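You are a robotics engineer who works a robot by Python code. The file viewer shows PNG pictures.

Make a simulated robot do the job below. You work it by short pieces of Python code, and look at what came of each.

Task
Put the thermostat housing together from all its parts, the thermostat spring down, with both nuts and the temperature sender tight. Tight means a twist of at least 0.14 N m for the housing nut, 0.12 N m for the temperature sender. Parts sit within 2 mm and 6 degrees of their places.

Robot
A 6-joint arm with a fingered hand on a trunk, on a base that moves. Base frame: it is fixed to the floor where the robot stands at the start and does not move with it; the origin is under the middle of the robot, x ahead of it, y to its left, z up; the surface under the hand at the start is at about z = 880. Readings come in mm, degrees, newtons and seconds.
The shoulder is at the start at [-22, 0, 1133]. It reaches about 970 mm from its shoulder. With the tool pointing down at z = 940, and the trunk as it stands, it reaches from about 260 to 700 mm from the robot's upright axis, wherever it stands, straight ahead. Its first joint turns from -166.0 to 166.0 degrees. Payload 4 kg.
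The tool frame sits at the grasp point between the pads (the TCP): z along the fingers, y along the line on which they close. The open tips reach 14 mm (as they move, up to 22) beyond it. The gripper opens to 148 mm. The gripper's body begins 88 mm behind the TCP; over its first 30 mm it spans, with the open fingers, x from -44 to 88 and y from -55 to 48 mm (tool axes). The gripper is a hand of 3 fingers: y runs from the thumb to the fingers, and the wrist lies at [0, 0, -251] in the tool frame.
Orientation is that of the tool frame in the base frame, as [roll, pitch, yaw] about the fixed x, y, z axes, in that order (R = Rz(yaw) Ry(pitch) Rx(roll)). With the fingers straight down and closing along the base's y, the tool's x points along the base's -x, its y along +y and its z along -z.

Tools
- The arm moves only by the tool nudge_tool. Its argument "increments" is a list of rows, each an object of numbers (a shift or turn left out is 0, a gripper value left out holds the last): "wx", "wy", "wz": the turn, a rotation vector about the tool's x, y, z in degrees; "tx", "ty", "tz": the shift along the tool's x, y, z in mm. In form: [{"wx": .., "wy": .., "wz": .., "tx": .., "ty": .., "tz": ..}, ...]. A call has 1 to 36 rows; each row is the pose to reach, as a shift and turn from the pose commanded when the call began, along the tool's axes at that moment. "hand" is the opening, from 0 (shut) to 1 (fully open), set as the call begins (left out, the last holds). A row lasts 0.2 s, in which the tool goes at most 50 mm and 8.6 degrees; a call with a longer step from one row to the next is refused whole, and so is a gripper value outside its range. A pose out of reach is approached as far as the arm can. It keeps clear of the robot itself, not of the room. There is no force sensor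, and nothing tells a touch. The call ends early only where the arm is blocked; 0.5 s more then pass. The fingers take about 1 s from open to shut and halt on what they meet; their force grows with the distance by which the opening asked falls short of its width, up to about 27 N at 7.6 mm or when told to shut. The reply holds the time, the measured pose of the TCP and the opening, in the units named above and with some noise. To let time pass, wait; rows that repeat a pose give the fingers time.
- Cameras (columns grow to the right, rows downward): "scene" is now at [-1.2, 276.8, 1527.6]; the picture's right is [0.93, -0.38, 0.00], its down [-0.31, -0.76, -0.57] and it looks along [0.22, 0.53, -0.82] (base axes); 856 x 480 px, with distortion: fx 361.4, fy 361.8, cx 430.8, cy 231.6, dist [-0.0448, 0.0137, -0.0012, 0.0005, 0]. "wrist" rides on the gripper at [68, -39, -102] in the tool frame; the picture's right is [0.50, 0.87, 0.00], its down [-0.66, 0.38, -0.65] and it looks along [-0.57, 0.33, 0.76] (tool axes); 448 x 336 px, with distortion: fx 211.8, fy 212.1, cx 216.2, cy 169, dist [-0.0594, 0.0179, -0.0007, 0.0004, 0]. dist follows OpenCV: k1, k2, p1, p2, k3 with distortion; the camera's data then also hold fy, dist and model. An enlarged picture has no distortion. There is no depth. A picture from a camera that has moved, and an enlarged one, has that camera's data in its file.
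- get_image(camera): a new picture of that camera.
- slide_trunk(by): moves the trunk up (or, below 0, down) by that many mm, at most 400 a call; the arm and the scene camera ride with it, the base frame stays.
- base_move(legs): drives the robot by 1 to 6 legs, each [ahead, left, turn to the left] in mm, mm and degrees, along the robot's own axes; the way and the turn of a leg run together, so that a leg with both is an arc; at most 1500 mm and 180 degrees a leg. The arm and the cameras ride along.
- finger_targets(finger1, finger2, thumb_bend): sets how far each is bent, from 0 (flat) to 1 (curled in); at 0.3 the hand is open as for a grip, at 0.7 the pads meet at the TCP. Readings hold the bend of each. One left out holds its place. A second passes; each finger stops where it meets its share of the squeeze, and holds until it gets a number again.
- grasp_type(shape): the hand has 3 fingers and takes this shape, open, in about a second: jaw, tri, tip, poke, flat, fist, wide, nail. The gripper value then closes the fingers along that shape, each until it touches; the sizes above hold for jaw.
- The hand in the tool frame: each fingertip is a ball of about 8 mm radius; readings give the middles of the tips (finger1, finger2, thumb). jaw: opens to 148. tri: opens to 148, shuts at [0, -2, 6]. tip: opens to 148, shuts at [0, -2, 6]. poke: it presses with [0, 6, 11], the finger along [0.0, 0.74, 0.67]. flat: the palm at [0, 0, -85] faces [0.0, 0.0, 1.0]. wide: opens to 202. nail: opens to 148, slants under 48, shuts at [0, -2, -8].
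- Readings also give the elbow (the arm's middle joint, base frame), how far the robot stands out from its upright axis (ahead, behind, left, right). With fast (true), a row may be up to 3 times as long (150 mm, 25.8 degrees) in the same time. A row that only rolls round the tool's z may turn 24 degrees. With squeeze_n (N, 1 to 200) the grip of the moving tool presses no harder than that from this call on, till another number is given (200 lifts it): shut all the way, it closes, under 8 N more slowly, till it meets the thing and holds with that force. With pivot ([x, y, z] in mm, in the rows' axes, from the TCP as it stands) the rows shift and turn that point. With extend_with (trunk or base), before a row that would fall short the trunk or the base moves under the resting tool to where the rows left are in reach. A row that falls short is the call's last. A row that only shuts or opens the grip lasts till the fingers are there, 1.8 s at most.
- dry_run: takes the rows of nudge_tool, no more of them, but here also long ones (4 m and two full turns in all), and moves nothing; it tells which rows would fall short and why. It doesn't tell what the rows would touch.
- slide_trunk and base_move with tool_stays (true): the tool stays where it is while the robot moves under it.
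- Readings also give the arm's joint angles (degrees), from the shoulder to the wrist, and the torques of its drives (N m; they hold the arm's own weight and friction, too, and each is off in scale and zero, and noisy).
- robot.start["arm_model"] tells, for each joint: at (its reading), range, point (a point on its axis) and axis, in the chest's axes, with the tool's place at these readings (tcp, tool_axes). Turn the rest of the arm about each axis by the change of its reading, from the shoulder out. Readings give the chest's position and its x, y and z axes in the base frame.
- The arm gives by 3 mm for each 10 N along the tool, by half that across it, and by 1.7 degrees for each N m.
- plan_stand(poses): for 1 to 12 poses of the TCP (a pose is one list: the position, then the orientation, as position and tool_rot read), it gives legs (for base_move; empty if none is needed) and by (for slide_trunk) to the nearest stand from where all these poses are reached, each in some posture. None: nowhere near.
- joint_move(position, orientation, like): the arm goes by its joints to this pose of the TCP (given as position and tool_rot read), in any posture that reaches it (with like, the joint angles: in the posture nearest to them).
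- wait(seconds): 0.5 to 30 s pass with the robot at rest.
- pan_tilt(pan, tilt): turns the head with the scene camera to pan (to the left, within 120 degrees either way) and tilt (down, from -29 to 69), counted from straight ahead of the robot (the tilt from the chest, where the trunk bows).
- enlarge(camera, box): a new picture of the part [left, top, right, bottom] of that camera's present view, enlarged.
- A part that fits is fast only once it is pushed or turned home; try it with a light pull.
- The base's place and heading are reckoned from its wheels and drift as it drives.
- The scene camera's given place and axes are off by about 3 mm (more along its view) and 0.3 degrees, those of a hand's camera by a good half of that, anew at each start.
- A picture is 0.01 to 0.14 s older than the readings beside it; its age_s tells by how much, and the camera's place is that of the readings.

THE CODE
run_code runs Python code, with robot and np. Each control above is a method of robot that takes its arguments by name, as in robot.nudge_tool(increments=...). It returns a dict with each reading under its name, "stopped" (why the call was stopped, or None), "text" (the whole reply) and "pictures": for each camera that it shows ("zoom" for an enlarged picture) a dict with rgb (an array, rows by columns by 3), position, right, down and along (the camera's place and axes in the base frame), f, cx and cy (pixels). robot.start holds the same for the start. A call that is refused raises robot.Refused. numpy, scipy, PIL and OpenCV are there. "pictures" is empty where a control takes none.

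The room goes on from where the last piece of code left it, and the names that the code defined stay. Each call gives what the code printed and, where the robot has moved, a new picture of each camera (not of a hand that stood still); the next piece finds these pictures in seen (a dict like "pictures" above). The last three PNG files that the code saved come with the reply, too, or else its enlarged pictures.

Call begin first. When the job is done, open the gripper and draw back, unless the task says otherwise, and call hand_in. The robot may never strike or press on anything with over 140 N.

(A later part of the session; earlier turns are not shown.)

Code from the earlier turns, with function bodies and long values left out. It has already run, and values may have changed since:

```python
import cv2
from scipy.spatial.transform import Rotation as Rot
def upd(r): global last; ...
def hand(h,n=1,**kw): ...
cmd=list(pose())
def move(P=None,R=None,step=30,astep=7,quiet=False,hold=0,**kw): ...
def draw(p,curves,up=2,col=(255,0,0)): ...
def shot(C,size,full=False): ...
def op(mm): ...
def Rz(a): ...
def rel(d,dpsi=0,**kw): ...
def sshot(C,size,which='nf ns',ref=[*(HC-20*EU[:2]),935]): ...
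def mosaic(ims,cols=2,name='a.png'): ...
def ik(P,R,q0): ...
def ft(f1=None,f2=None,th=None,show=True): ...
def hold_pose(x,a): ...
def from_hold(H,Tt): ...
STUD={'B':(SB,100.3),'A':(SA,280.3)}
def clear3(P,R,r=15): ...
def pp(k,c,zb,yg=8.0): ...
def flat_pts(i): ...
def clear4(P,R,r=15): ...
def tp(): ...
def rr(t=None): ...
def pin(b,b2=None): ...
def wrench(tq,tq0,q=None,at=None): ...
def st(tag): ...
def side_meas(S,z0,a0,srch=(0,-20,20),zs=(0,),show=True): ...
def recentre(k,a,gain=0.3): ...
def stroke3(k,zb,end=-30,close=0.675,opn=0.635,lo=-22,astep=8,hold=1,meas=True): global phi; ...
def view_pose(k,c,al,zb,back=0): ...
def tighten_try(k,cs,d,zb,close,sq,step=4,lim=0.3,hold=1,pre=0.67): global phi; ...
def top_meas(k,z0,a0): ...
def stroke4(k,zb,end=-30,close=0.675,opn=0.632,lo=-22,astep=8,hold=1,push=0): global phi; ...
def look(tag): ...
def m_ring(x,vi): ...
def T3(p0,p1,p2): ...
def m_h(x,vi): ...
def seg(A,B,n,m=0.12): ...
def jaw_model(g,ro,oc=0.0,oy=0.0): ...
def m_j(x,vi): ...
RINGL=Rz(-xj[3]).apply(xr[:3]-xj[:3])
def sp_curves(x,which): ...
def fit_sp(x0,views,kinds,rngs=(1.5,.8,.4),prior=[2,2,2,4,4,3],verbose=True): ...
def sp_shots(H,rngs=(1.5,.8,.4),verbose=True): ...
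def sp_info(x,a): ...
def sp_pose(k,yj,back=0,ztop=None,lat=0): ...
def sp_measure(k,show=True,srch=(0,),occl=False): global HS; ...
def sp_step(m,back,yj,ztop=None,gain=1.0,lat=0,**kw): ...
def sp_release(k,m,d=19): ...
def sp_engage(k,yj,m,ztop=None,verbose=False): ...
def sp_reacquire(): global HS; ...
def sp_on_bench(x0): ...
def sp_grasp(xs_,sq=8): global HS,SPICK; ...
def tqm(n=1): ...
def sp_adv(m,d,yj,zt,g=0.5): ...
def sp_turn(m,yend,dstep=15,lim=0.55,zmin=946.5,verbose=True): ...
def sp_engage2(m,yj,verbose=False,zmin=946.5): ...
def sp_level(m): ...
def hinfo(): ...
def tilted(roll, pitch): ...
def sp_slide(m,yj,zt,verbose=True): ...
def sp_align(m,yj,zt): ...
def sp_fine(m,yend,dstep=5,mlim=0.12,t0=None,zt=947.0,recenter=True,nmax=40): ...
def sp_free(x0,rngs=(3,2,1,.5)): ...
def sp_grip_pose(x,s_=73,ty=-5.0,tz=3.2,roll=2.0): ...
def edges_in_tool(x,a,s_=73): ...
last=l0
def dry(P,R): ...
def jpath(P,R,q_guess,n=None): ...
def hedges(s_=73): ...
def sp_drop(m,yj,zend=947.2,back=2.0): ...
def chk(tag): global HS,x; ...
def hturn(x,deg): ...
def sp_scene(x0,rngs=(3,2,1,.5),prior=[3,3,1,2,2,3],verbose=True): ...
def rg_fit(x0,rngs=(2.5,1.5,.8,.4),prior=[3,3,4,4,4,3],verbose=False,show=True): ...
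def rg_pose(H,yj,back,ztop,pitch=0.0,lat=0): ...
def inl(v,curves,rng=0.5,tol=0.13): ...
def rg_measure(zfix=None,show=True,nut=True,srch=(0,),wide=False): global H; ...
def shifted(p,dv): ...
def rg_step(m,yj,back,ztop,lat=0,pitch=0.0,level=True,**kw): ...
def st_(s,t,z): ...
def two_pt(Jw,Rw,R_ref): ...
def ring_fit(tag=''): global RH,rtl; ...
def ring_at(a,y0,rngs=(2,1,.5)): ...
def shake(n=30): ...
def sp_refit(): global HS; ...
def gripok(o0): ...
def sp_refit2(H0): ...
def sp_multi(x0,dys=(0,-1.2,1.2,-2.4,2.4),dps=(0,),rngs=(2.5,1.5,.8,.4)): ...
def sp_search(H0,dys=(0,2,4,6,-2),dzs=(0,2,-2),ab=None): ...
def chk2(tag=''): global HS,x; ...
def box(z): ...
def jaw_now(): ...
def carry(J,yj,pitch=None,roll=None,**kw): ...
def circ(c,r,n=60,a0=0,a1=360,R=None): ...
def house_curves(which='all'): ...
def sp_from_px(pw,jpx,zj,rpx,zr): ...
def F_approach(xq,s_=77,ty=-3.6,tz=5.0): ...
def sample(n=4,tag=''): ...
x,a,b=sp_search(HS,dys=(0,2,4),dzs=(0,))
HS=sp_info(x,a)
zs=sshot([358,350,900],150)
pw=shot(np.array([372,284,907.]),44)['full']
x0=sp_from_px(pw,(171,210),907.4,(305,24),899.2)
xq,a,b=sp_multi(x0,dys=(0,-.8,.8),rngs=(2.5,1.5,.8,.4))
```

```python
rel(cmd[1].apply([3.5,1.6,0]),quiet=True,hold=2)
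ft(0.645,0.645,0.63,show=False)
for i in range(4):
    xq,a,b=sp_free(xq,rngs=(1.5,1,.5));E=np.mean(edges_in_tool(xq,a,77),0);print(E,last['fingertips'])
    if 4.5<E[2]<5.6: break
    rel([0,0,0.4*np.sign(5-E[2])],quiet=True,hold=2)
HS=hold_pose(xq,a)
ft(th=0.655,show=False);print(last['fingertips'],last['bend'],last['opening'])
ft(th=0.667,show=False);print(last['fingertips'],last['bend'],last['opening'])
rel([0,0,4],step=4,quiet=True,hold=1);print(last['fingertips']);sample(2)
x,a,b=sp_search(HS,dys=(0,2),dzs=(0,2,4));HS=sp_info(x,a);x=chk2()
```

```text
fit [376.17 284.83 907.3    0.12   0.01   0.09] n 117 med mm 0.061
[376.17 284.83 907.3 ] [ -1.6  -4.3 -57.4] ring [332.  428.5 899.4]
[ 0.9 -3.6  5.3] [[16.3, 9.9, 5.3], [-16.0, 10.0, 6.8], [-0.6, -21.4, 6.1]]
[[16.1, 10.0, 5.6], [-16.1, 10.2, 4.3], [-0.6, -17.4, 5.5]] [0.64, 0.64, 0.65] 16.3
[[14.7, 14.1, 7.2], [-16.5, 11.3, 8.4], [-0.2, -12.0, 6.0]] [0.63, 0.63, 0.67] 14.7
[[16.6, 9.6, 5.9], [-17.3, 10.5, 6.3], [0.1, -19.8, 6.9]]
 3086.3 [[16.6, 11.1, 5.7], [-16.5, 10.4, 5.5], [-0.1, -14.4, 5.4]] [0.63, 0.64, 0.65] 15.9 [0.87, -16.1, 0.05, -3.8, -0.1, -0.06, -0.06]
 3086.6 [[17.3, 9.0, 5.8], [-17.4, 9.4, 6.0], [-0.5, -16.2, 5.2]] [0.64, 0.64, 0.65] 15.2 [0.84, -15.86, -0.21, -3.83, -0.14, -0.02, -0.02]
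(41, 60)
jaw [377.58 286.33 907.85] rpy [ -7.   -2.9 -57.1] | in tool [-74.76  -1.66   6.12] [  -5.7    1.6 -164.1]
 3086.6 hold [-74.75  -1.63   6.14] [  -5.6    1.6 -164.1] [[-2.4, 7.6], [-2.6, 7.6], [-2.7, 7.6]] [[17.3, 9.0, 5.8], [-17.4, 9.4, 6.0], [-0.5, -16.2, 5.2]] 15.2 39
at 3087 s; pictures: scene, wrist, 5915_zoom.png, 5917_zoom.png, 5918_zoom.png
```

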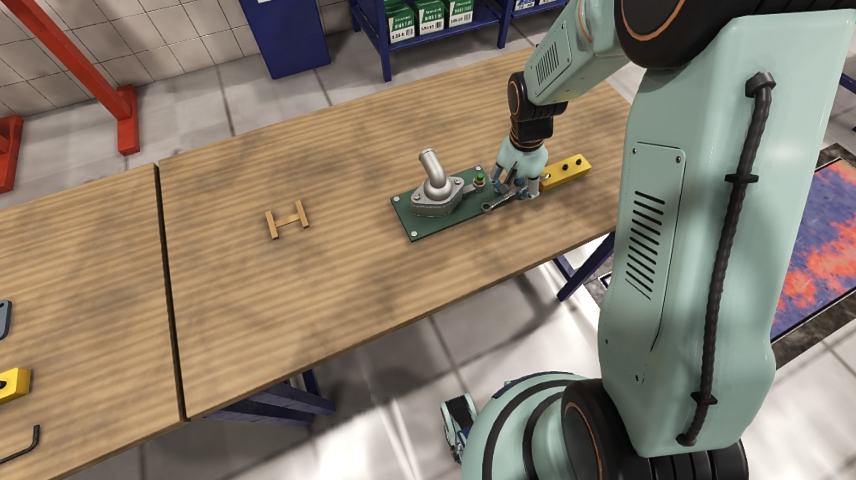

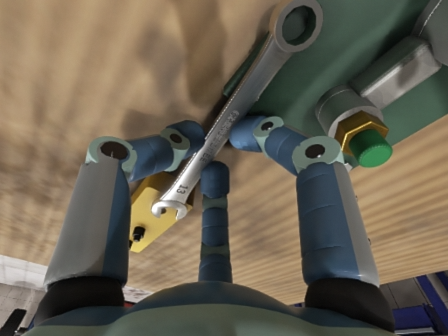

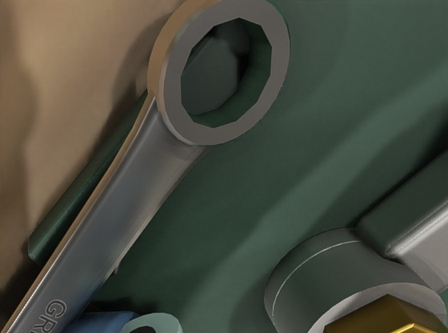

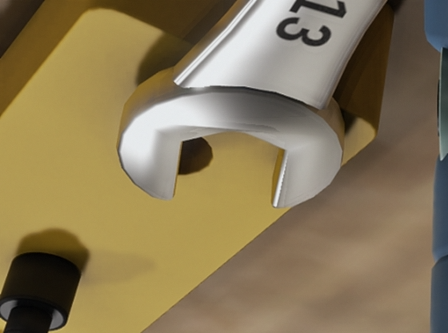

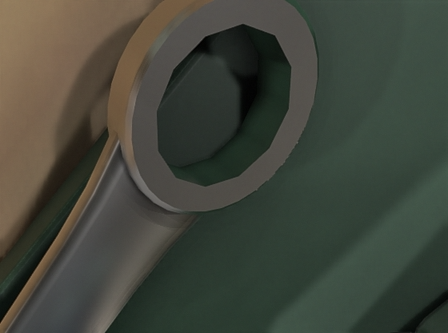

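```python
sample(4);x=chk2();R_=Rot.from_rotvec(x[3:],degrees=True);print('    ',x[:3].round(1),(x[:3]+R_.apply(RINGL)).round(1))
print(last['text'])
```

```text
3086.9 [[17.3, 9.0, 5.8], [-17.4, 9.4, 6.0], [-0.5, -16.2, 5.2]] [0.64, 0.64, 0.65] 15.2 [0.76, -16.07, -0.13, -4.16, -0.13, -0.01, -0.03]
 3087.2 [[17.3, 9.0, 5.8], [-17.4, 9.4, 6.0], [-0.5, -16.2, 5.2]] [0.64, 0.64, 0.65] 15.2 [0.84, -16.47, 0.07, -3.76, -0.15, 0.0, -0.02]
 3087.5 [[17.3, 9.0, 5.8], [-17.4, 9.4, 6.0], [-0.5, -16.2, 5.2]] [0.64, 0.64, 0.65] 15.2 [0.89, -16.24, -0.23, -3.92, -0.11, 0.0, -0.03]
 3087.8 [[17.3, 9.0, 5.8], [-17.4, 9.4, 6.0], [-0.5, -16.2, 5.2]] [0.64, 0.64, 0.65] 15.2 [0.76, -16.41, 0.06, -4.11, -0.1, -0.05, 0.0]
 3087.8 hold [-74.76  -1.75   6.13] [  -5.5    1.6 -164.1] [[-2.4, 7.6], [-2.6, 7.6], [-2.9, 7.5]] [[17.3, 9.0, 5.8], [-17.4, 9.4, 6.0], [-0.5, -16.2, 5.2]] 15.2 40
     [377.5 286.3 907.8] [332.5 429.7 899.7]
time_s: 3087.8
position: [357.7, 358.4, 907.2]
tool_rot: [-180.0, 4.7, 107.0]
opening: 15.2
shape: fingers
bend: [0.64, 0.64, 0.65]
fingertips: [[17.3, 9.0, 5.8], [-17.4, 9.4, 6.0], [-0.5, -16.2, 5.2]]
joint angles: [10.2, 26.2, 0.0, 113.6, -5.7, 31.3, -21.9]
joint torques: [0.76, -16.41, 0.06, -4.11, -0.1, -0.05, 0.0]
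elbow: [132.8, 421.2, 1424.7]
joints allow a turn about the tool's z of: [190.0, -150.0]
trunk travel left (down, up): [-282.0, 35.0]
robot x, y, heading: [-80.1, 454.5, 0.4]
stands out: [485.0, 272.0, 348.0, 260.0]
chest position: [-128.7, 455.2, 1137.2]
chest axes: [[0.9923, 0.0081, -0.1237], [-0.0082, 1.0, 0.0], [0.1237, 0.001, 0.9923]]
head pan, tilt: [-14.9, 59.9]
at 3088 s; pictures: scene, wrist, 5925_zoom.png, 5926_zoom.png
```

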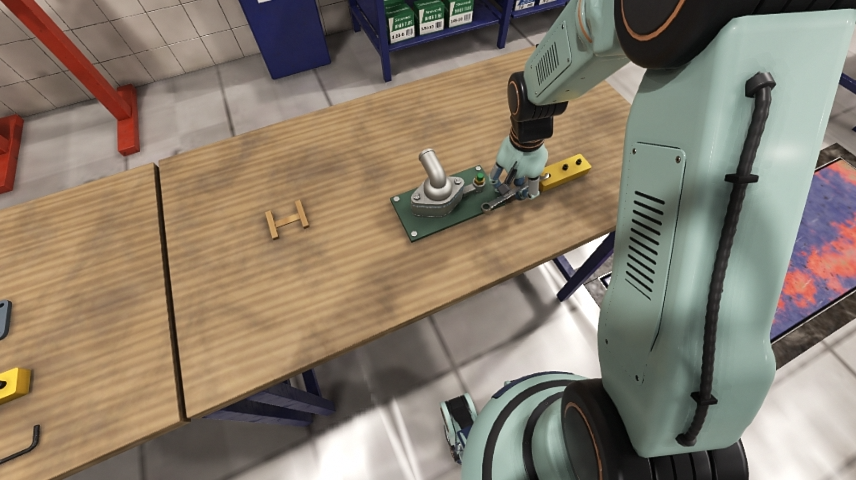

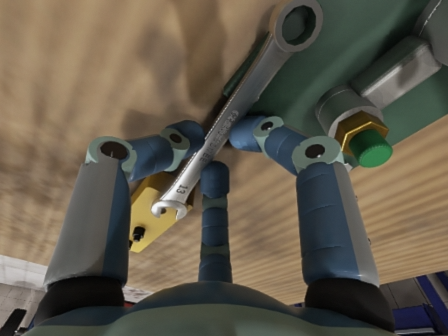

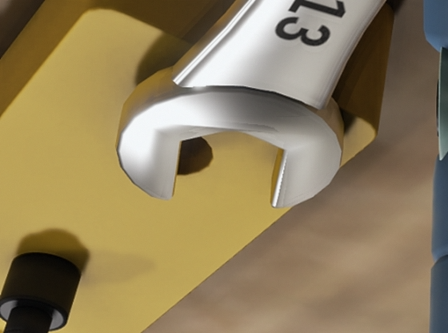

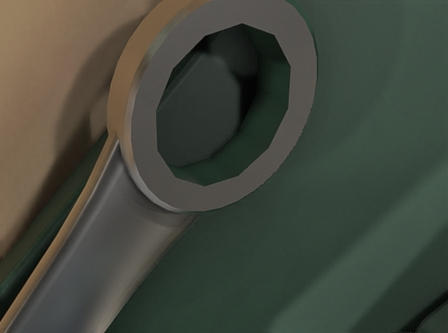

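```python
ft(0.62,0.62,0.59,show=False)
rel([0,0,22],step=5,quiet=True,hold=1)
r=hand(op(30),4,squeeze_n=200);print(r['shape'],r['fingertips'],r['opening'])
r=hand(op(24),4);print(r['shape'],r['fingertips'],r['opening'])
xq=from_hold(HS,(cmd[0]-[0,0,23],cmd[1]));xq[3:]=(Rz(-72.6)*Rot.from_euler('y',-4.6,degrees=True)*Rz(15.4)).as_rotvec(degrees=True)
xq,a,b=sp_multi(xq,dys=(0,-.8,.8,-1.6,1.6))
mosaic([draw(a,sp_curves(xq,'j')),draw(b,sp_curves(xq,'r'))])
```

```text
jaw [[19.7, 11.6, 6.1], [-20.1, 12.1, 6.0], [0.1, -22.8, 5.6]] 30.9
jaw [[16.8, 9.7, 6.6], [-17.1, 10.0, 4.1], [-0.1, -19.6, 6.9]] 24.7
score 78 [375.77 286.13 906.8 ] [ -1.8  -4.  -56.7] ring [329.7 429.3 899.5]
at 3093 s; pictures: scene, wrist, a.png
```

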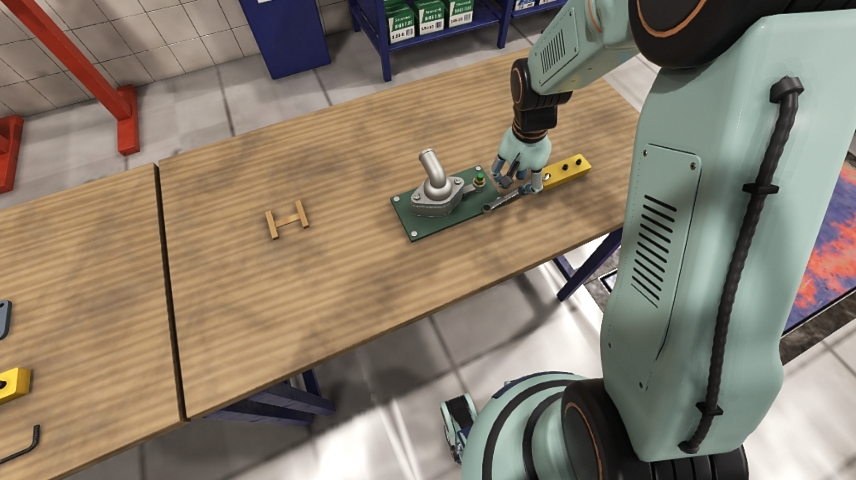

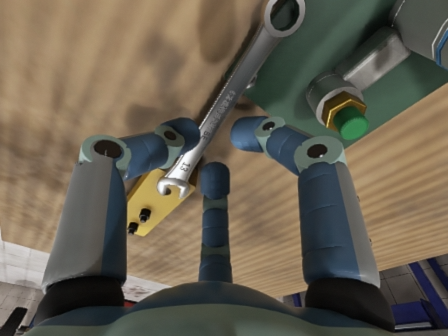

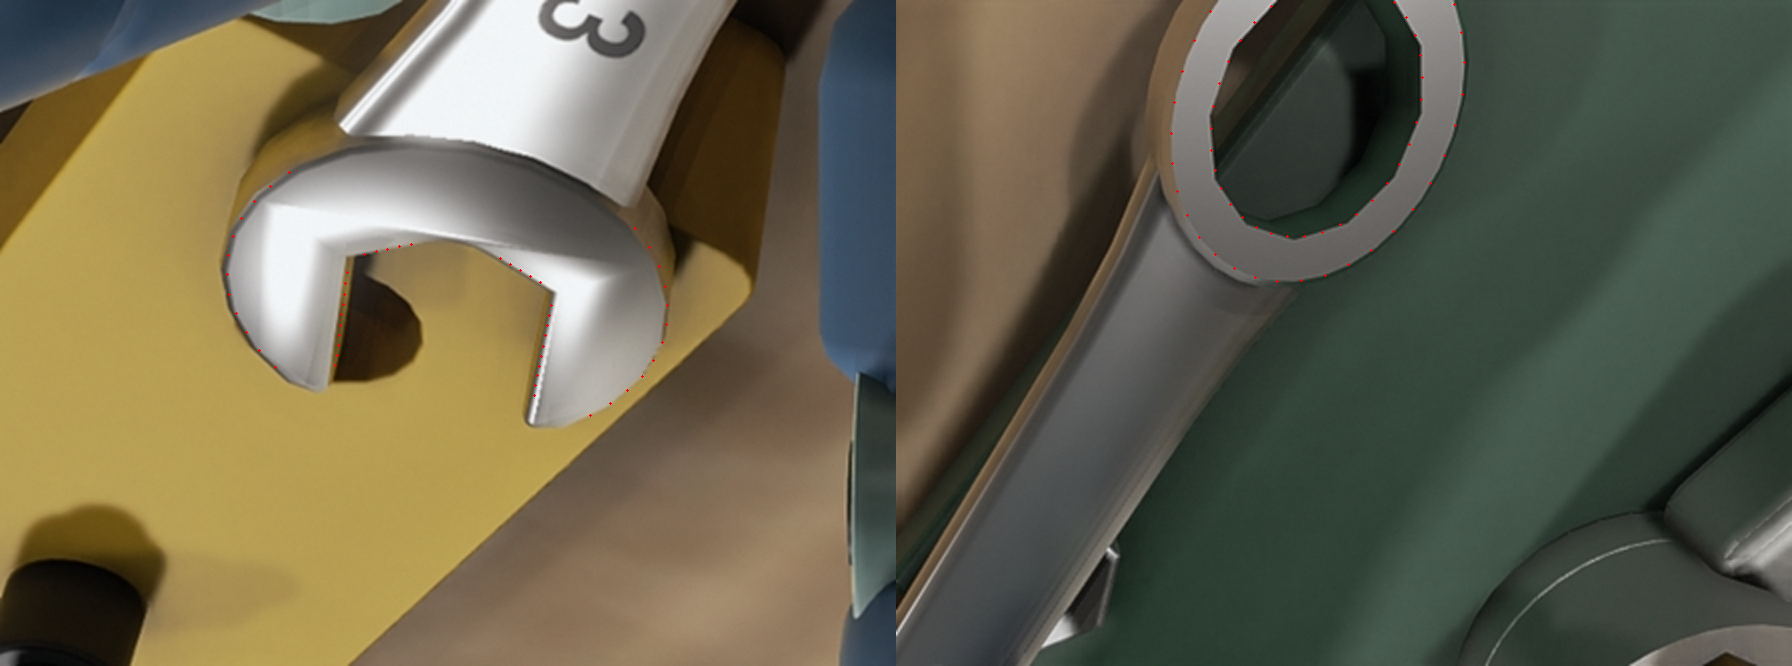

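```python
def J_approach(xq,s_=76,ty=-4.6,tz=5.0,o=28):
    hand(op(o),3)
    P,R=sp_grip_pose(xq,s_=s_,ty=ty,tz=tz,roll=0.0);assert np.linalg.norm(P-cmd[0])<45
    move(P+[0,0,11],R,step=4,astep=2,quiet=True,hold=2)
    for i,h_ in enumerate((5,0,0,0,0,0)):
        x_,a,b=sp_shots(hold_pose(xq,{'T':cmd}),verbose=False,rngs=(2,1,.5));xq=x_;E=np.mean(edges_in_tool(xq,a,s_),0);print(E.round(1),last['fingertips'])
        d=E-[0,ty,tz+h_]
        if h_==0 and abs(d[2])<0.55 and abs(d[1])<0.7: break
        rel(cmd[1].apply(d*[0.6,0.8,0.85 if abs(d[2])>1.5 else 0.5]),step=2,quiet=True,hold=2)
    return xq,a
xq,a=J_approach(xq);HS=hold_pose(xq,a)
r=hand(op(15),3);print(r['fingertips'],r['opening']);sample(5)
```

```text
[ 0.8 -4.1 15. ] [[19.9, 11.6, 6.3], [-18.7, 10.8, 5.3], [-0.9, -20.6, 5.6]]
[ 1.  -5.  11.3] [[19.9, 11.6, 6.3], [-18.7, 10.8, 5.3], [-0.9, -20.6, 5.6]]
[ 0.3 -5.   5.8] [[19.9, 11.6, 6.3], [-18.7, 10.8, 5.3], [-0.9, -20.6, 5.6]]
[-0.3 -4.1  5. ] [[19.9, 11.6, 6.3], [-18.7, 10.8, 5.3], [-0.9, -20.6, 5.6]]
[[5.5, 6.8, 0.6], [-5.1, 7.0, 0.6], [0.1, -17.2, 5.0]] 19.6
 3100.3 [[5.2, 7.1, 2.8], [-5.1, 7.0, 0.6], [0.1, -17.2, 5.0]] [0.71, 0.71, 0.64] 19.1 [0.81, -16.43, 0.06, -3.99, -0.13, -0.03, -0.03]
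 3100.8 [[6.3, 6.8, 1.5], [-5.9, 6.5, 2.0], [0.1, -17.2, 5.0]] [0.71, 0.71, 0.64] 19.1 [0.93, -16.28, -0.14, -4.09, -0.1, -0.05, -0.03]
 3101.5 [[6.3, 6.8, 1.5], [-5.9, 6.5, 2.0], [-0.3, -16.3, 6.3]] [0.71, 0.71, 0.65] 18.3 [0.85, -16.55, 0.04, -3.97, -0.06, -0.06, -0.04]
 3101.8 [[6.3, 6.8, 1.5], [-5.9, 6.5, 2.0], [-0.3, -16.3, 6.3]] [0.71, 0.71, 0.65] 17.9 [0.82, -16.34, 0.03, -4.05, -0.13, -0.04, -0.01]
 3102.2 [[6.3, 6.8, 1.5], [-5.9, 6.5, 2.0], [-0.3, -16.3, 6.3]] [0.71, 0.71, 0.65] 17.8 [0.79, -16.52, -0.07, -3.87, -0.1, -0.05, -0.06]
at 3102 s; pictures: scene, wrist, 5948_zoom.png, 5951_zoom.png, 5952_zoom.png
```

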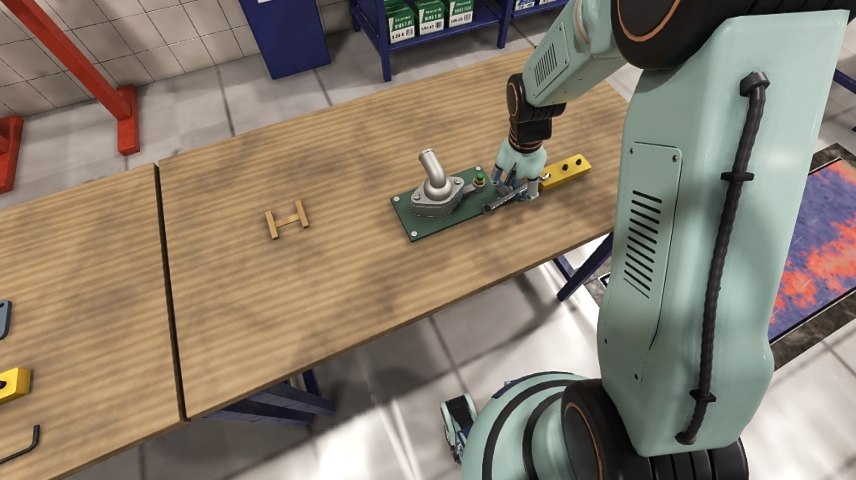

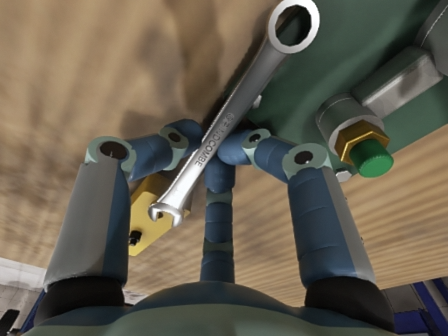

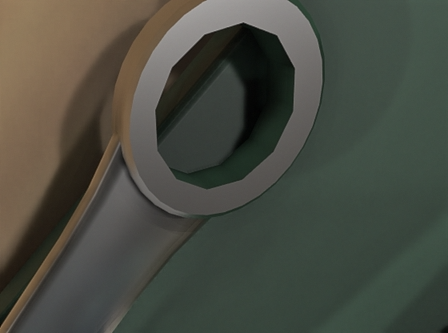

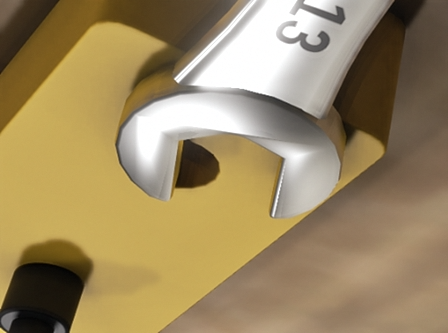

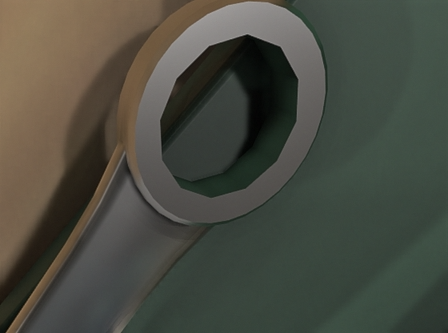

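```python
x,a,b=sp_search(HS,dys=(0,-2,2),dzs=(0,-2,-4,-6));HS=sp_info(x,a);x=chk2();print(hedges(76))
mosaic([draw(a,sp_curves(x,'j')),draw(b,sp_curves(x,'r'))])
```

```text
(28, 65)
jaw [376.43 286.31 909.35] rpy [  7.   -7.3 -56.1] | in tool [-76.16  -4.14   1.3 ] [   8.8   -3.2 -164.4]
 3102.2 hold [-76.18  -4.14   1.29] [   8.8   -3.3 -164.4] [[-4.2, 3.5], [-4.4, 3.8], [-4.5, 4.0]] [[6.3, 6.8, 1.5], [-5.9, 6.5, 2.0], [-0.3, -16.3, 6.3]] 17.8 32
[array([ -0.3, -10.3,   4.8]), array([-0.2,  1.5,  2.9])]
at 3102 s; pictures: a.png
```

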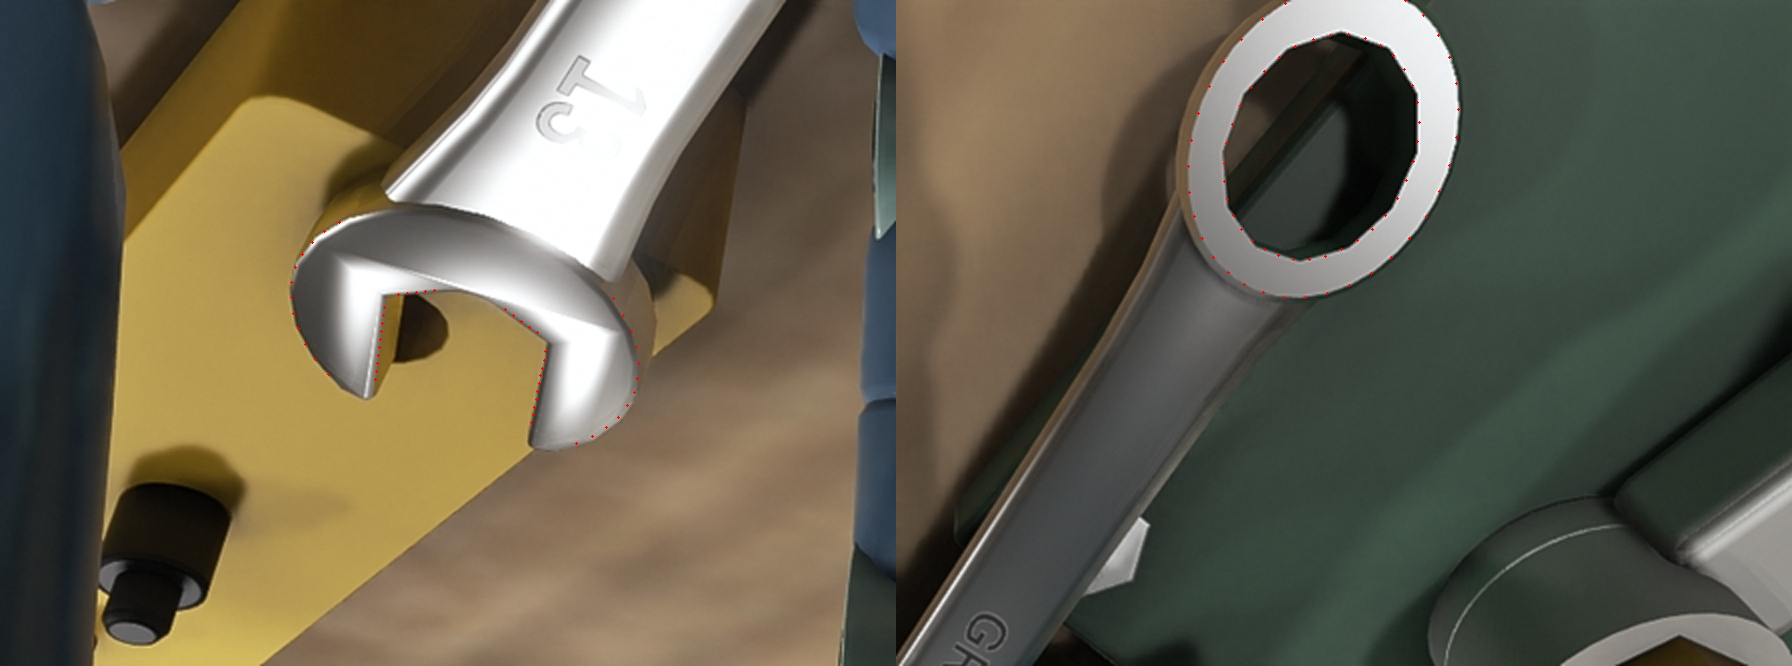

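```python
rel([0,0,2],quiet=True);J0,R0=jaw_now()
carry([372,280,J0[2]],-62.5,hold=1,step=4);rel([0,0,-2],quiet=True,hold=1);x=chk2()
r=hand(op(34),4);print(r['fingertips'])
rel([0,0,12],step=5,quiet=True,hold=2)
xq=x.copy();xq[2]=907.3;xq[3:]=(Rz(Rot.from_rotvec(x[3:],degrees=True).as_euler('xyz',degrees=True)[2]-15.4)*Rot.from_euler('y',-4.6,degrees=True)*Rz(15.4)).as_rotvec(degrees=True)
xq,a,b=sp_multi(xq,dys=(0,-.8,.8,-1.6,1.6))
mosaic([draw(a,sp_curves(xq,'j')),draw(b,sp_curves(xq,'r'))])
```

```text
3104.1 hold [-76.27  -4.05   1.83] [   8.2   -2.6 -164.3] [[-4.2, 3.6], [-4.4, 3.7], [-4.6, 3.8]] [[6.3, 6.8, 1.5], [-5.9, 6.5, 2.0], [-0.3, -16.3, 6.3]] 17.9 32
[[21.5, 13.2, 6.0], [-21.1, 11.8, 5.6], [0.4, -25.5, 4.9]]
score 87 [373.27 279.66 907.63] [ -1.   -4.5 -61.7] ring [339.8 426.2 899.7]
at 3107 s; pictures: scene, wrist, a.png
```

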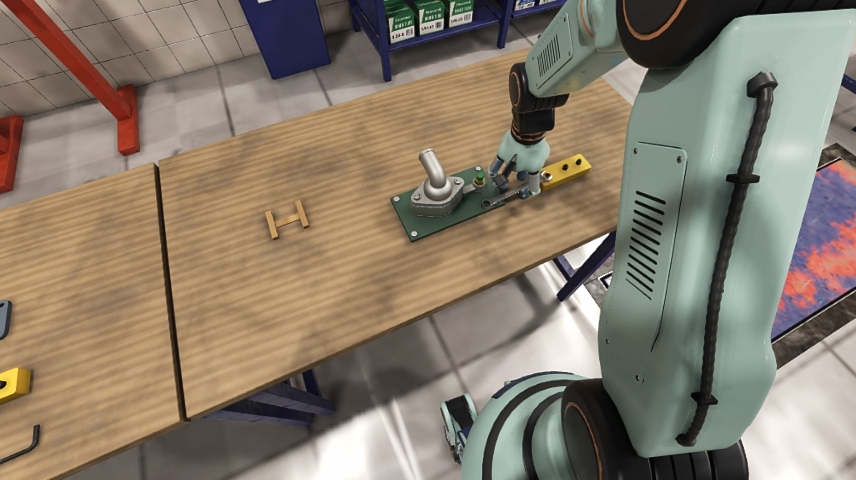

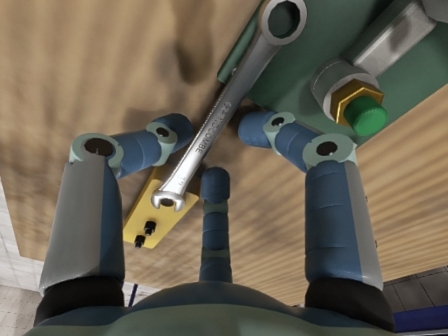

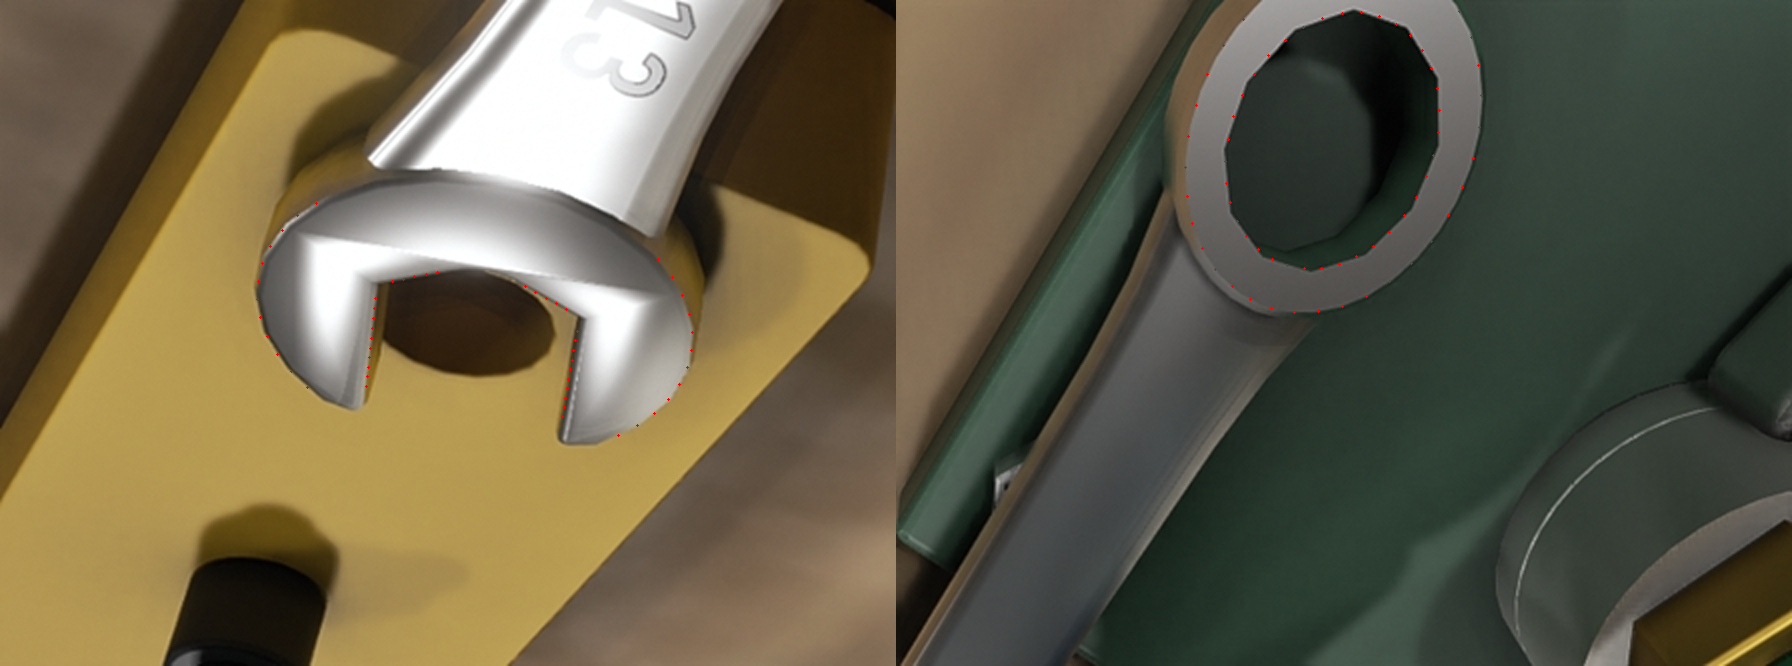

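```python
def F_pick(xq,s_=76,ty=-3.0,tz=4.8,th0=0.42,th1=0.68):
    global HS
    ft(0.645,0.645,th0,show=False)
    P,R=sp_grip_pose(xq,s_=s_,ty=ty-1.5,tz=tz,roll=0.0);assert np.linalg.norm(P-cmd[0])<45
    move(P+[0,0,11],R,step=4,astep=2,quiet=True,hold=2,squeeze_n=200)
    for i,h_ in enumerate((5,0,0,0,0,0,0)):
        xq,a,b=sp_shots(hold_pose(xq,{'T':cmd}),verbose=False,rngs=(2,1,.5));E=np.mean(edges_in_tool(xq,a,s_),0);print(E.round(1),last['fingertips'])
        d=E-[0,ty-(1.2 if i<1 else 0),tz+h_]
        if h_==0 and abs(d[2])<0.6 and abs(d[1])<0.7: break
        rel(cmd[1].apply(d*[0.6,0.8,0.85 if abs(d[2])>1.5 else 0.5]),step=2,quiet=True,hold=2)
    HS=hold_pose(xq,a)
    ft(th=th1,show=False);f1=last['fingertips']
    rel([0,0,6],step=6,quiet=True,hold=1);print(f1,last['fingertips']);sample(2)
    x,a,b=sp_search(HS,dys=(0,2),dzs=(0,2,-2));HS=sp_info(x,a);x=chk2();print(hedges(s_));return x
x=F_pick(xq)
```

```text
[ 1.  -5.7 14.9] [[16.4, 9.0, 5.9], [-15.4, 9.9, 5.6], [0.0, -60.5, 6.5]]
[ 0.4 -4.5 10.4] [[16.4, 9.0, 5.9], [-15.4, 9.9, 5.6], [0.0, -60.5, 6.5]]
[ 0.2 -3.8  6.3] [[16.4, 9.0, 5.9], [-15.4, 9.9, 5.6], [0.0, -60.5, 6.5]]
[ 0.9 -3.8  5.2] [[16.4, 9.0, 5.9], [-17.0, 10.2, 6.3], [0.0, -60.5, 6.5]]
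[ 0.5 -3.8  5.6] [[16.4, 9.0, 5.9], [-17.0, 10.2, 6.3], [0.0, -60.5, 6.5]]
[ 0.  -3.6  4.6] [[16.4, 9.0, 5.9], [-17.0, 10.2, 6.3], [0.0, -60.5, 6.5]]
[[17.4, 11.0, 5.5], [-16.0, 11.4, 6.1], [0.5, -14.4, 6.6]] [[16.8, 9.8, 6.1], [-16.2, 13.1, 6.1], [-0.6, -19.0, 9.6]]
 3115.7 [[15.8, 12.0, 5.8], [-17.4, 11.7, 6.1], [0.1, -13.1, 5.3]] [0.63, 0.63, 0.68] 14.7 [0.71, -15.78, 0.0, -3.77, 0.02, -0.07, -0.07]
 3116.1 [[17.0, 11.5, 6.4], [-17.4, 11.7, 6.1], [0.3, -11.1, 5.0]] [0.63, 0.63, 0.67] 13.4 [0.6, -14.61, -0.07, -3.22, -0.06, -0.15, -0.01]
(7, 26)
jaw [372.54 280.71 915.81] rpy [ -5.   -1.3 -60.4] | in tool [-75.48  -0.56   2.31] [  -4.     3.3 -163.3]
 3116.1 hold [-75.57  -0.49   2.34] [  -4.9    3.9 -163.1] [[-2.0, 1.5], [-2.5, 0.8], [-3.0, 0.1]] [[17.0, 11.5, 6.4], [-17.4, 11.7, 6.1], [0.3, -11.1, 5.0]] 13.4 7
[array([ 0.2, -8.6, -0.1]), array([0.6, 3.3, 1.2])]
at 3116 s; pictures: scene, wrist, 6009_zoom.png, 6011_zoom.png, 6012_zoom.png
```

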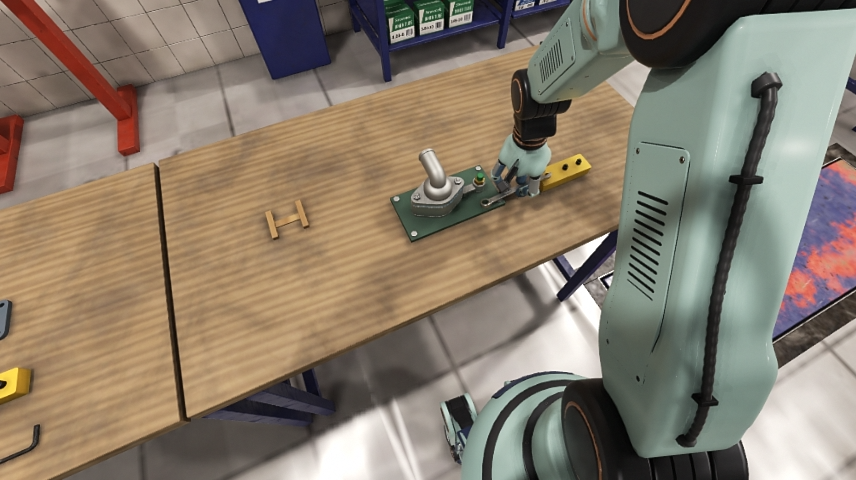

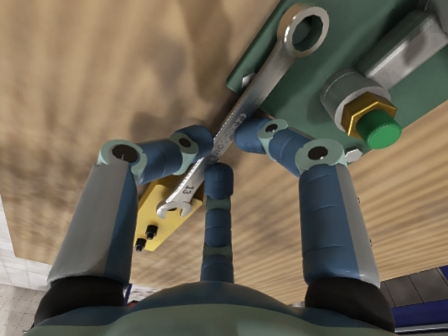

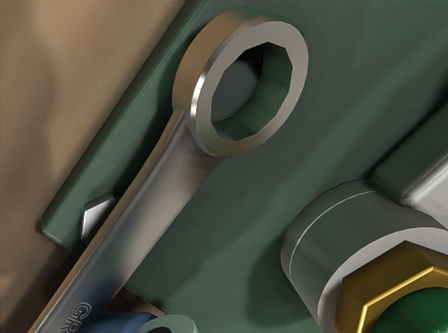

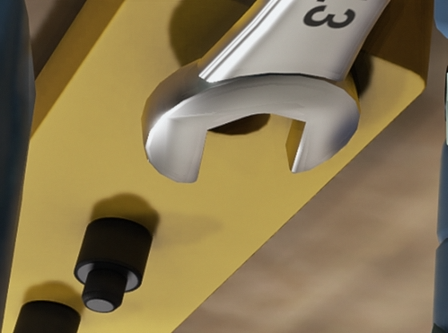

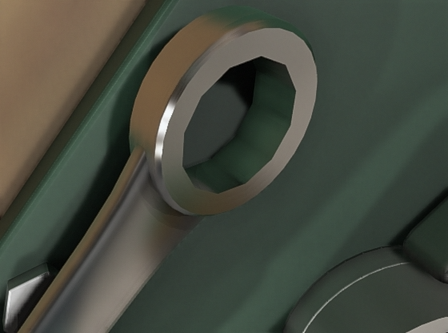

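```python
ft(0.62,0.62,0.58,show=False);print(last['fingertips'])
rel([0,0,10],step=5,quiet=True,hold=2)
zs=sshot([358,350,900],150)
mosaic([cv2.resize(zs['rgb'],None,fx=1.5,fy=1.5)],cols=1)
print(robot.start['arm_model'])
```

```text
[[20.4, 11.6, 6.1], [-19.6, 11.5, 5.7], [-0.2, -32.7, 5.7]]
{'at': [-62.9, 3.89, 0.0, 99.24, -7.01, 76.05, -17.27], 'range': [[-164.0, 164.0], [-84.0, 118.0], [0.0, 0.0], [2.0, 147.0], [-164.0, 164.0], [-115.0, 115.0], [-172.0, 172.0]], 'point': [[30.0, 0.0, -167.5], [30.0, 0.0, 0.0], [33.5, 6.8, 112.1], [58.9, 56.4, 371.0], [111.9, 160.0, 382.9], [216.1, 363.7, 329.5], [224.0, 360.9, 260.0]], 'axis': [[0.0, 0.0, -1.0], [-0.8902, 0.4556, 0.0], [0.0, 0.0, 0.0], [-0.8902, 0.4556, 0.0], [0.4437, 0.8669, -0.2272], [-0.8962, 0.4275, -0.1189], [0.1127, -0.0399, -0.9928]], 'slides': [False, False, False, False, False, False, False], 'tcp': [244.4, 353.7, 80.6], 'tool_axes': [[-0.9832, 0.1401, -0.1172], [0.1438, 0.9893, -0.0234], [0.1127, -0.0399, -0.9928]]}
at 3118 s; pictures: scene, wrist, a.png
```

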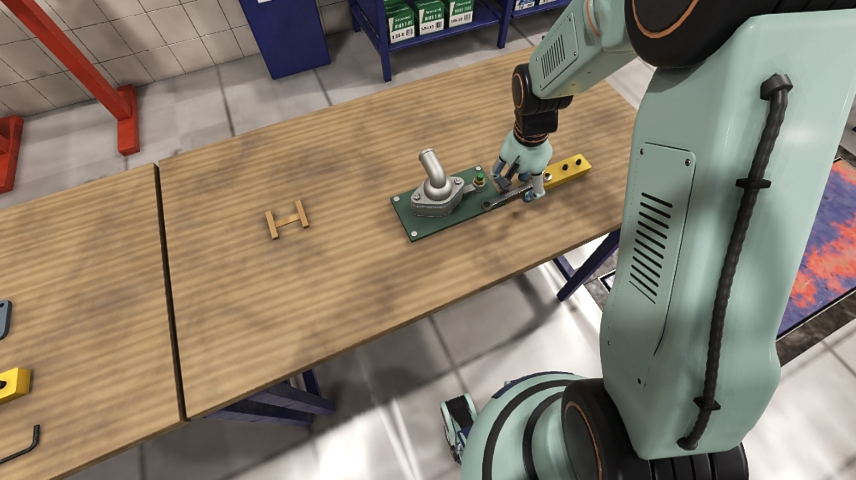

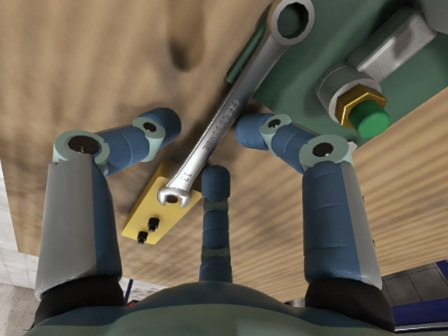

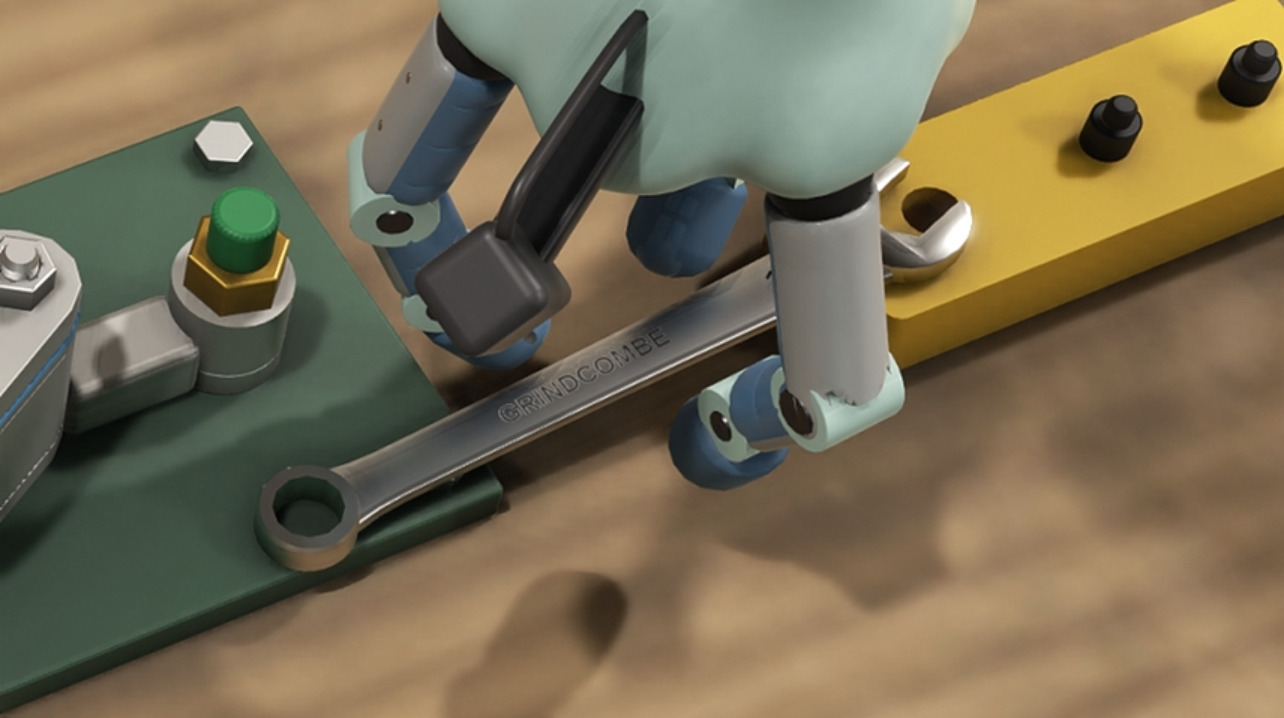

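```python
pw=shot(np.array([372,284,907.]),44)['full']
x0=sp_from_px(pw,(175,199),907.4,(292,20),899.2)
xq,a,b=sp_multi(x0,dys=(0,-.8,.8),rngs=(2.5,1.5,.8,.4))
def flat_pose(x,s_=72,th=46,gam=90,ty=-4.9,tz=5.5):
    Rh=Rot.from_rotvec(x[3:],degrees=True)*Rz(-15.4);C=x[:3]+Rh.apply([-s_,0,-1.5]);e,w,u=Rh.as_matrix().T
    t=np.radians(th);g=np.radians(gam);y=np.cos(t)*w+np.sin(t)*u;z0=np.sin(t)*w-np.cos(t)*u;z=np.sin(g)*z0+np.cos(g)*e
    Rt=Rot.from_matrix(np.stack([np.cross(y,z),y,z],1));return C-Rt.apply([0,ty,tz]),Rt
P,R=flat_pose(xq)
print(P,R.as_euler('xyz',degrees=True))
for nm,t in (('thumb',[0,-19.6,6.5]),('thumb j',[0,-32,-13]),('thumb k',[0,-52,-42]),('f1',[17,10,6]),('f2',[-17,10,6]),('cam',[68,-39,-102]),('wrist',[0,0,-251])): print(nm,(P+R.apply(t)).round(1))
q,c=ik(P,R,last['joint angles']);print(q.round(1),c)
print(dry(P-R.apply([0,0,25]),R))
```

```text
[373.6 282.8 907.4] [337.  427.2 899.2] 149.2
score 96 [373.26 281.12 907.69] [ -1.2  -4.4 -60.8] ring [337.5 427.1 899.7]
[355.5  351.14 907.77] [134.01   4.58 103.8 ]
thumb [347.2 347.6 889.2]
thumb j [325.1 342.5 893.8]
thumb k [291.2 334.7 899.6]
f1 [362.3 370.5 909.4]
f2 [370.4 337.6 912.1]
cam [241.  396.3 945. ]
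wrist [ 176.9  321.6 1081.6]
[ 26.   27.6   0.  141.4 -39.8 -44.4   1.1] 1.3071058238993308e-25
would fall short: row 7 (row 7: joint 6 at its end (1 is at the shoulder); short by 3.0 mm and 4.0 degrees; another posture of the arm reaches the last pose; with extend_with the robot looks for a place from which the rows are in reach)
fingertips at the last pose, as now bent (base frame): [[345.0, 371.0, 926.0], [356.0, 332.0, 930.0], [322.0, 342.0, 897.0]]
at 3118 s; pictures: scene, wrist, 6021_zoom.png, 6023_zoom.png, 6024_zoom.png
```

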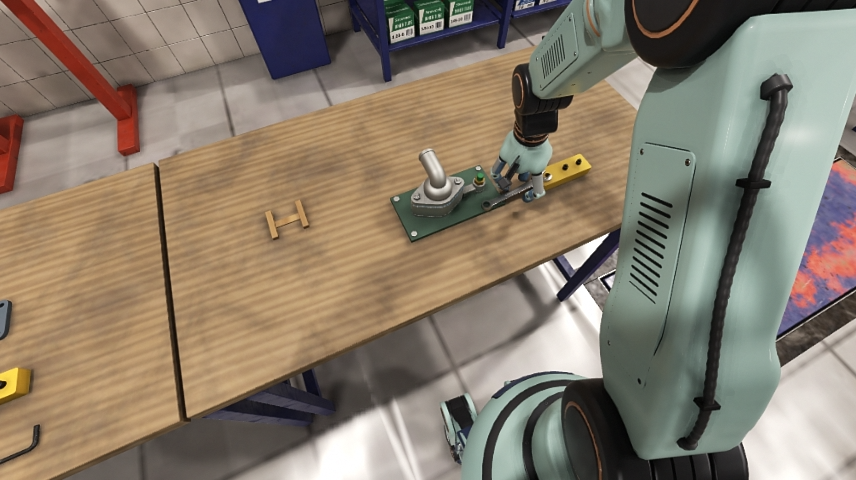

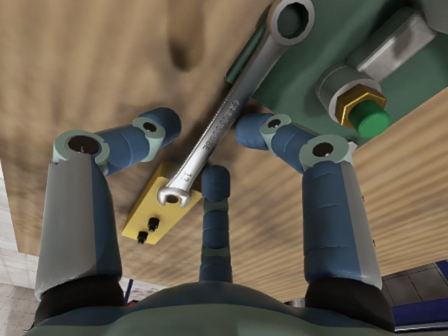

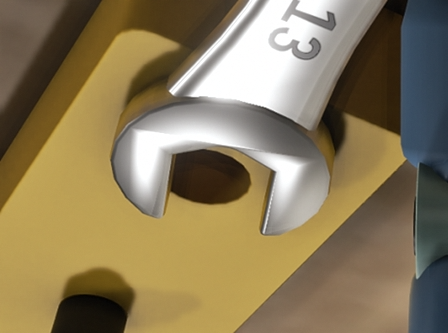

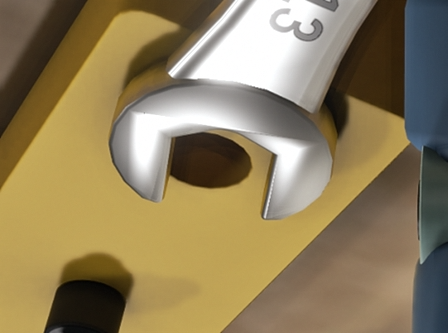

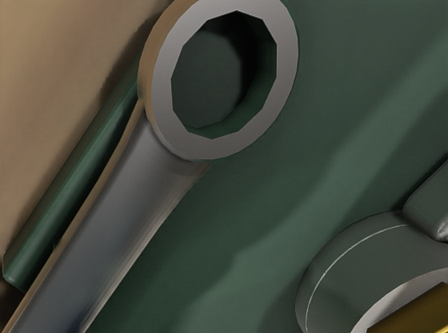

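```python
def hor_pose(k,h,gam,thumb_down=True,s_=72,z=944.5,tilt=0):
    S=STUD[k][0];C=np.array([S[0],S[1],z])+Rz(h).apply([s_,0,0])
    az=h-180+(gam if thumb_down else -gam);zt=Rz(az).apply([1,0,0]);y=np.array([0,0,1. if thumb_down else -1])
    Rt=Rot.from_matrix(np.stack([np.cross(y,zt),y,zt],1))
    e=Rz(h).apply([1,0,0]);D=min((Rot.from_rotvec(e*sg*tilt,degrees=True) for sg in (1,-1)),key=lambda D:D.apply(zt)[2]);Rt=D*Rt
    return C-Rt.apply([0,-4,5]),Rt
def iks(P,R,dbase=(0,0,0)):
    out=[]
    for g in ([0,40,0,120,0,-60,0],[0,40,0,120,0,-60,150],[0,40,0,120,0,-60,-150],[0,40,0,120,60,-60,-60],[0,40,0,120,-60,-60,60],[0,40,0,120,90,60,0],[0,40,0,120,-90,60,0]):
        q,c=ik(P-np.array(dbase),R,g);q=(q+180)%360-180
        if c<1e-6 and 2<q[3] and not any(np.abs(q-o).max()<1 for o in out): out.append(q)
    return out
for db in ((0,0,0),(-180,0,0),(-180,-120,0)):
    print('base',db)
    print(' pick',[q.round().tolist() for q in iks(P,R,db)])
    for k_,h,g,td in (('A',229,45,True),('A',170,45,True),('B',140,45,True),('B',110,45,True),('A',260,90,False),('A',215,90,False),('A',260,45,False),('A',190,45,False),('B',171,45,False)):
        Ph,Rh_=hor_pose(k_,h,g,td);print(' ',k_,h,g,td,'wrist',(Ph+Rh_.apply([0,0,-251])).round(),[q.round().astype(int).tolist() for q in iks(Ph,Rh_,db)])
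```

```text
base (0, 0, 0)
 pick [[26.0, 28.0, 0.0, 141.0, -40.0, -44.0, 1.0]]
  A 229 45 True wrist [349. 171. 948.] [[32, 60, 0, 90, -122, -106, 18], [32, 60, 0, 90, 58, 106, -162]]
  A 170 45 True wrist [ 98. 346. 948.] [[27, 56, 0, 145, -65, -105, -23], [27, 56, 0, 145, 115, 105, 157]]
  B 140 45 True wrist [ 52. 593. 948.] [[-38, 59, 0, 148, 39, -118, 16]]
  B 110 45 True wrist [106. 745. 948.] [[-52, 54, 0, 125, 77, -96, 3], [-52, 54, 0, 125, -103, 96, -177]]
  A 260 90 False wrist [114. 454. 940.] [[1, 58, 0, 146, 11, -120, -174], [1, 58, 0, 146, -169, 120, 6]]
  A 215 90 False wrist [173. 649. 940.] [[-33, 54, 0, 128, 89, -94, -172], [-33, 54, 0, 128, -91, 94, 8]]
  A 260 45 False wrist [156. 263. 940.] [[35, 54, 0, 130, -70, -97, 172], [35, 54, 0, 130, 110, 97, -8]]
  A 190 45 False wrist [ 98. 615. 940.] [[-36, 56, 0, 140, 74, -101, -160], [-36, 56, 0, 140, -106, 101, 20]]
  B 171 45 False wrist [141. 787. 940.] [[-51, 57, 0, 115, 105, -96, 177], [-51, 57, 0, 115, -75, 96, -3]]
base (-180, 0, 0)
 pick [[17.0, 37.0, 0.0, 110.0, -50.0, -26.0, 23.0], [17.0, 37.0, 0.0, 110.0, 130.0, 26.0, -157.0]]
  A 229 45 True wrist [349. 171. 948.] [[24, 83, 0, 31, -103, -115, 55], [24, 83, 0, 31, 77, 115, -125]]
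  A 170 45 True wrist [ 98. 346. 948.] [[16, 52, 0, 119, -50, -90, 3], [16, 52, 0, 119, 130, 90, -177]]
  B 140 45 True wrist [ 52. 593. 948.] [[-21, 52, 0, 124, 16, -94, -2]]
  B 110 45 True wrist [106. 745. 948.] [[-35, 57, 0, 101, 60, -86, -16], [-35, 57, 0, 101, -120, 86, 164]]
  A 260 90 False wrist [114. 454. 940.] [[1, 53, 0, 118, 10, -88, 180], [1, 53, 0, 118, -170, 88, 0]]
  A 215 90 False wrist [173. 649. 940.] [[-22, 58, 0, 99, -103, 89, -17], [-22, 58, 0, 99, 77, -89, 163]]
  A 260 45 False wrist [156. 263. 940.] [[23, 57, 0, 102, -58, -85, -166], [23, 57, 0, 102, 122, 85, 14]]
  A 190 45 False wrist [ 98. 615. 940.] [[-21, 54, 0, 115, 57, -90, 175], [-21, 54, 0, 115, -123, 90, -5]]
  B 171 45 False wrist [141. 787. 940.] [[-37, 62, 0, 89, 89, -94, 156], [-37, 62, 0, 89, -91, 94, -24]]
base (-180, -120, 0)
 pick [[2.0, 36.0, 0.0, 113.0, -21.0, -23.0, 6.0]]
  A 229 45 True wrist [349. 171. 948.] [[15, 73, 0, 55, -102, -104, 44], [15, 73, 0, 55, 78, 104, -136]]
  A 170 45 True wrist [ 98. 346. 948.] [[-1, 52, 0, 121, -33, -90, 0], [-1, 52, 0, 121, 147, 90, 180]]
  B 140 45 True wrist [ 52. 593. 948.] [[-36, 54, 0, 114, 31, -87, -7]]
  B 110 45 True wrist [106. 745. 948.] [[-45, 64, 0, 83, 70, -85, -29], [-45, 64, 0, 83, -110, 85, 151]]
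  A 260 90 False wrist [114. 454. 940.] [[-16, 54, 0, 115, 26, -87, 176], [-16, 54, 0, 115, -154, 87, -4]]
  A 215 90 False wrist [173. 649. 940.] [[-33, 63, 0, 85, 87, -93, 154], [-33, 63, 0, 85, -93, 93, -26]]
  A 260 45 False wrist [156. 263. 940.] [[9, 55, 0, 109, -44, -84, -173], [9, 55, 0, 109, 136, 84, 7]]
  A 190 45 False wrist [ 98. 615. 940.] [[-35, 57, 0, 103, 69, -89, 166], [-35, 57, 0, 103, -110, 89, -14]]
  B 171 45 False wrist [141. 787. 940.] [[-45, 71, 0, 66, 94, -100, 143], [-45, 71, 0, 66, -86, 100, -37]]
at 3118 s; pictures: none, as the robot has not moved
```

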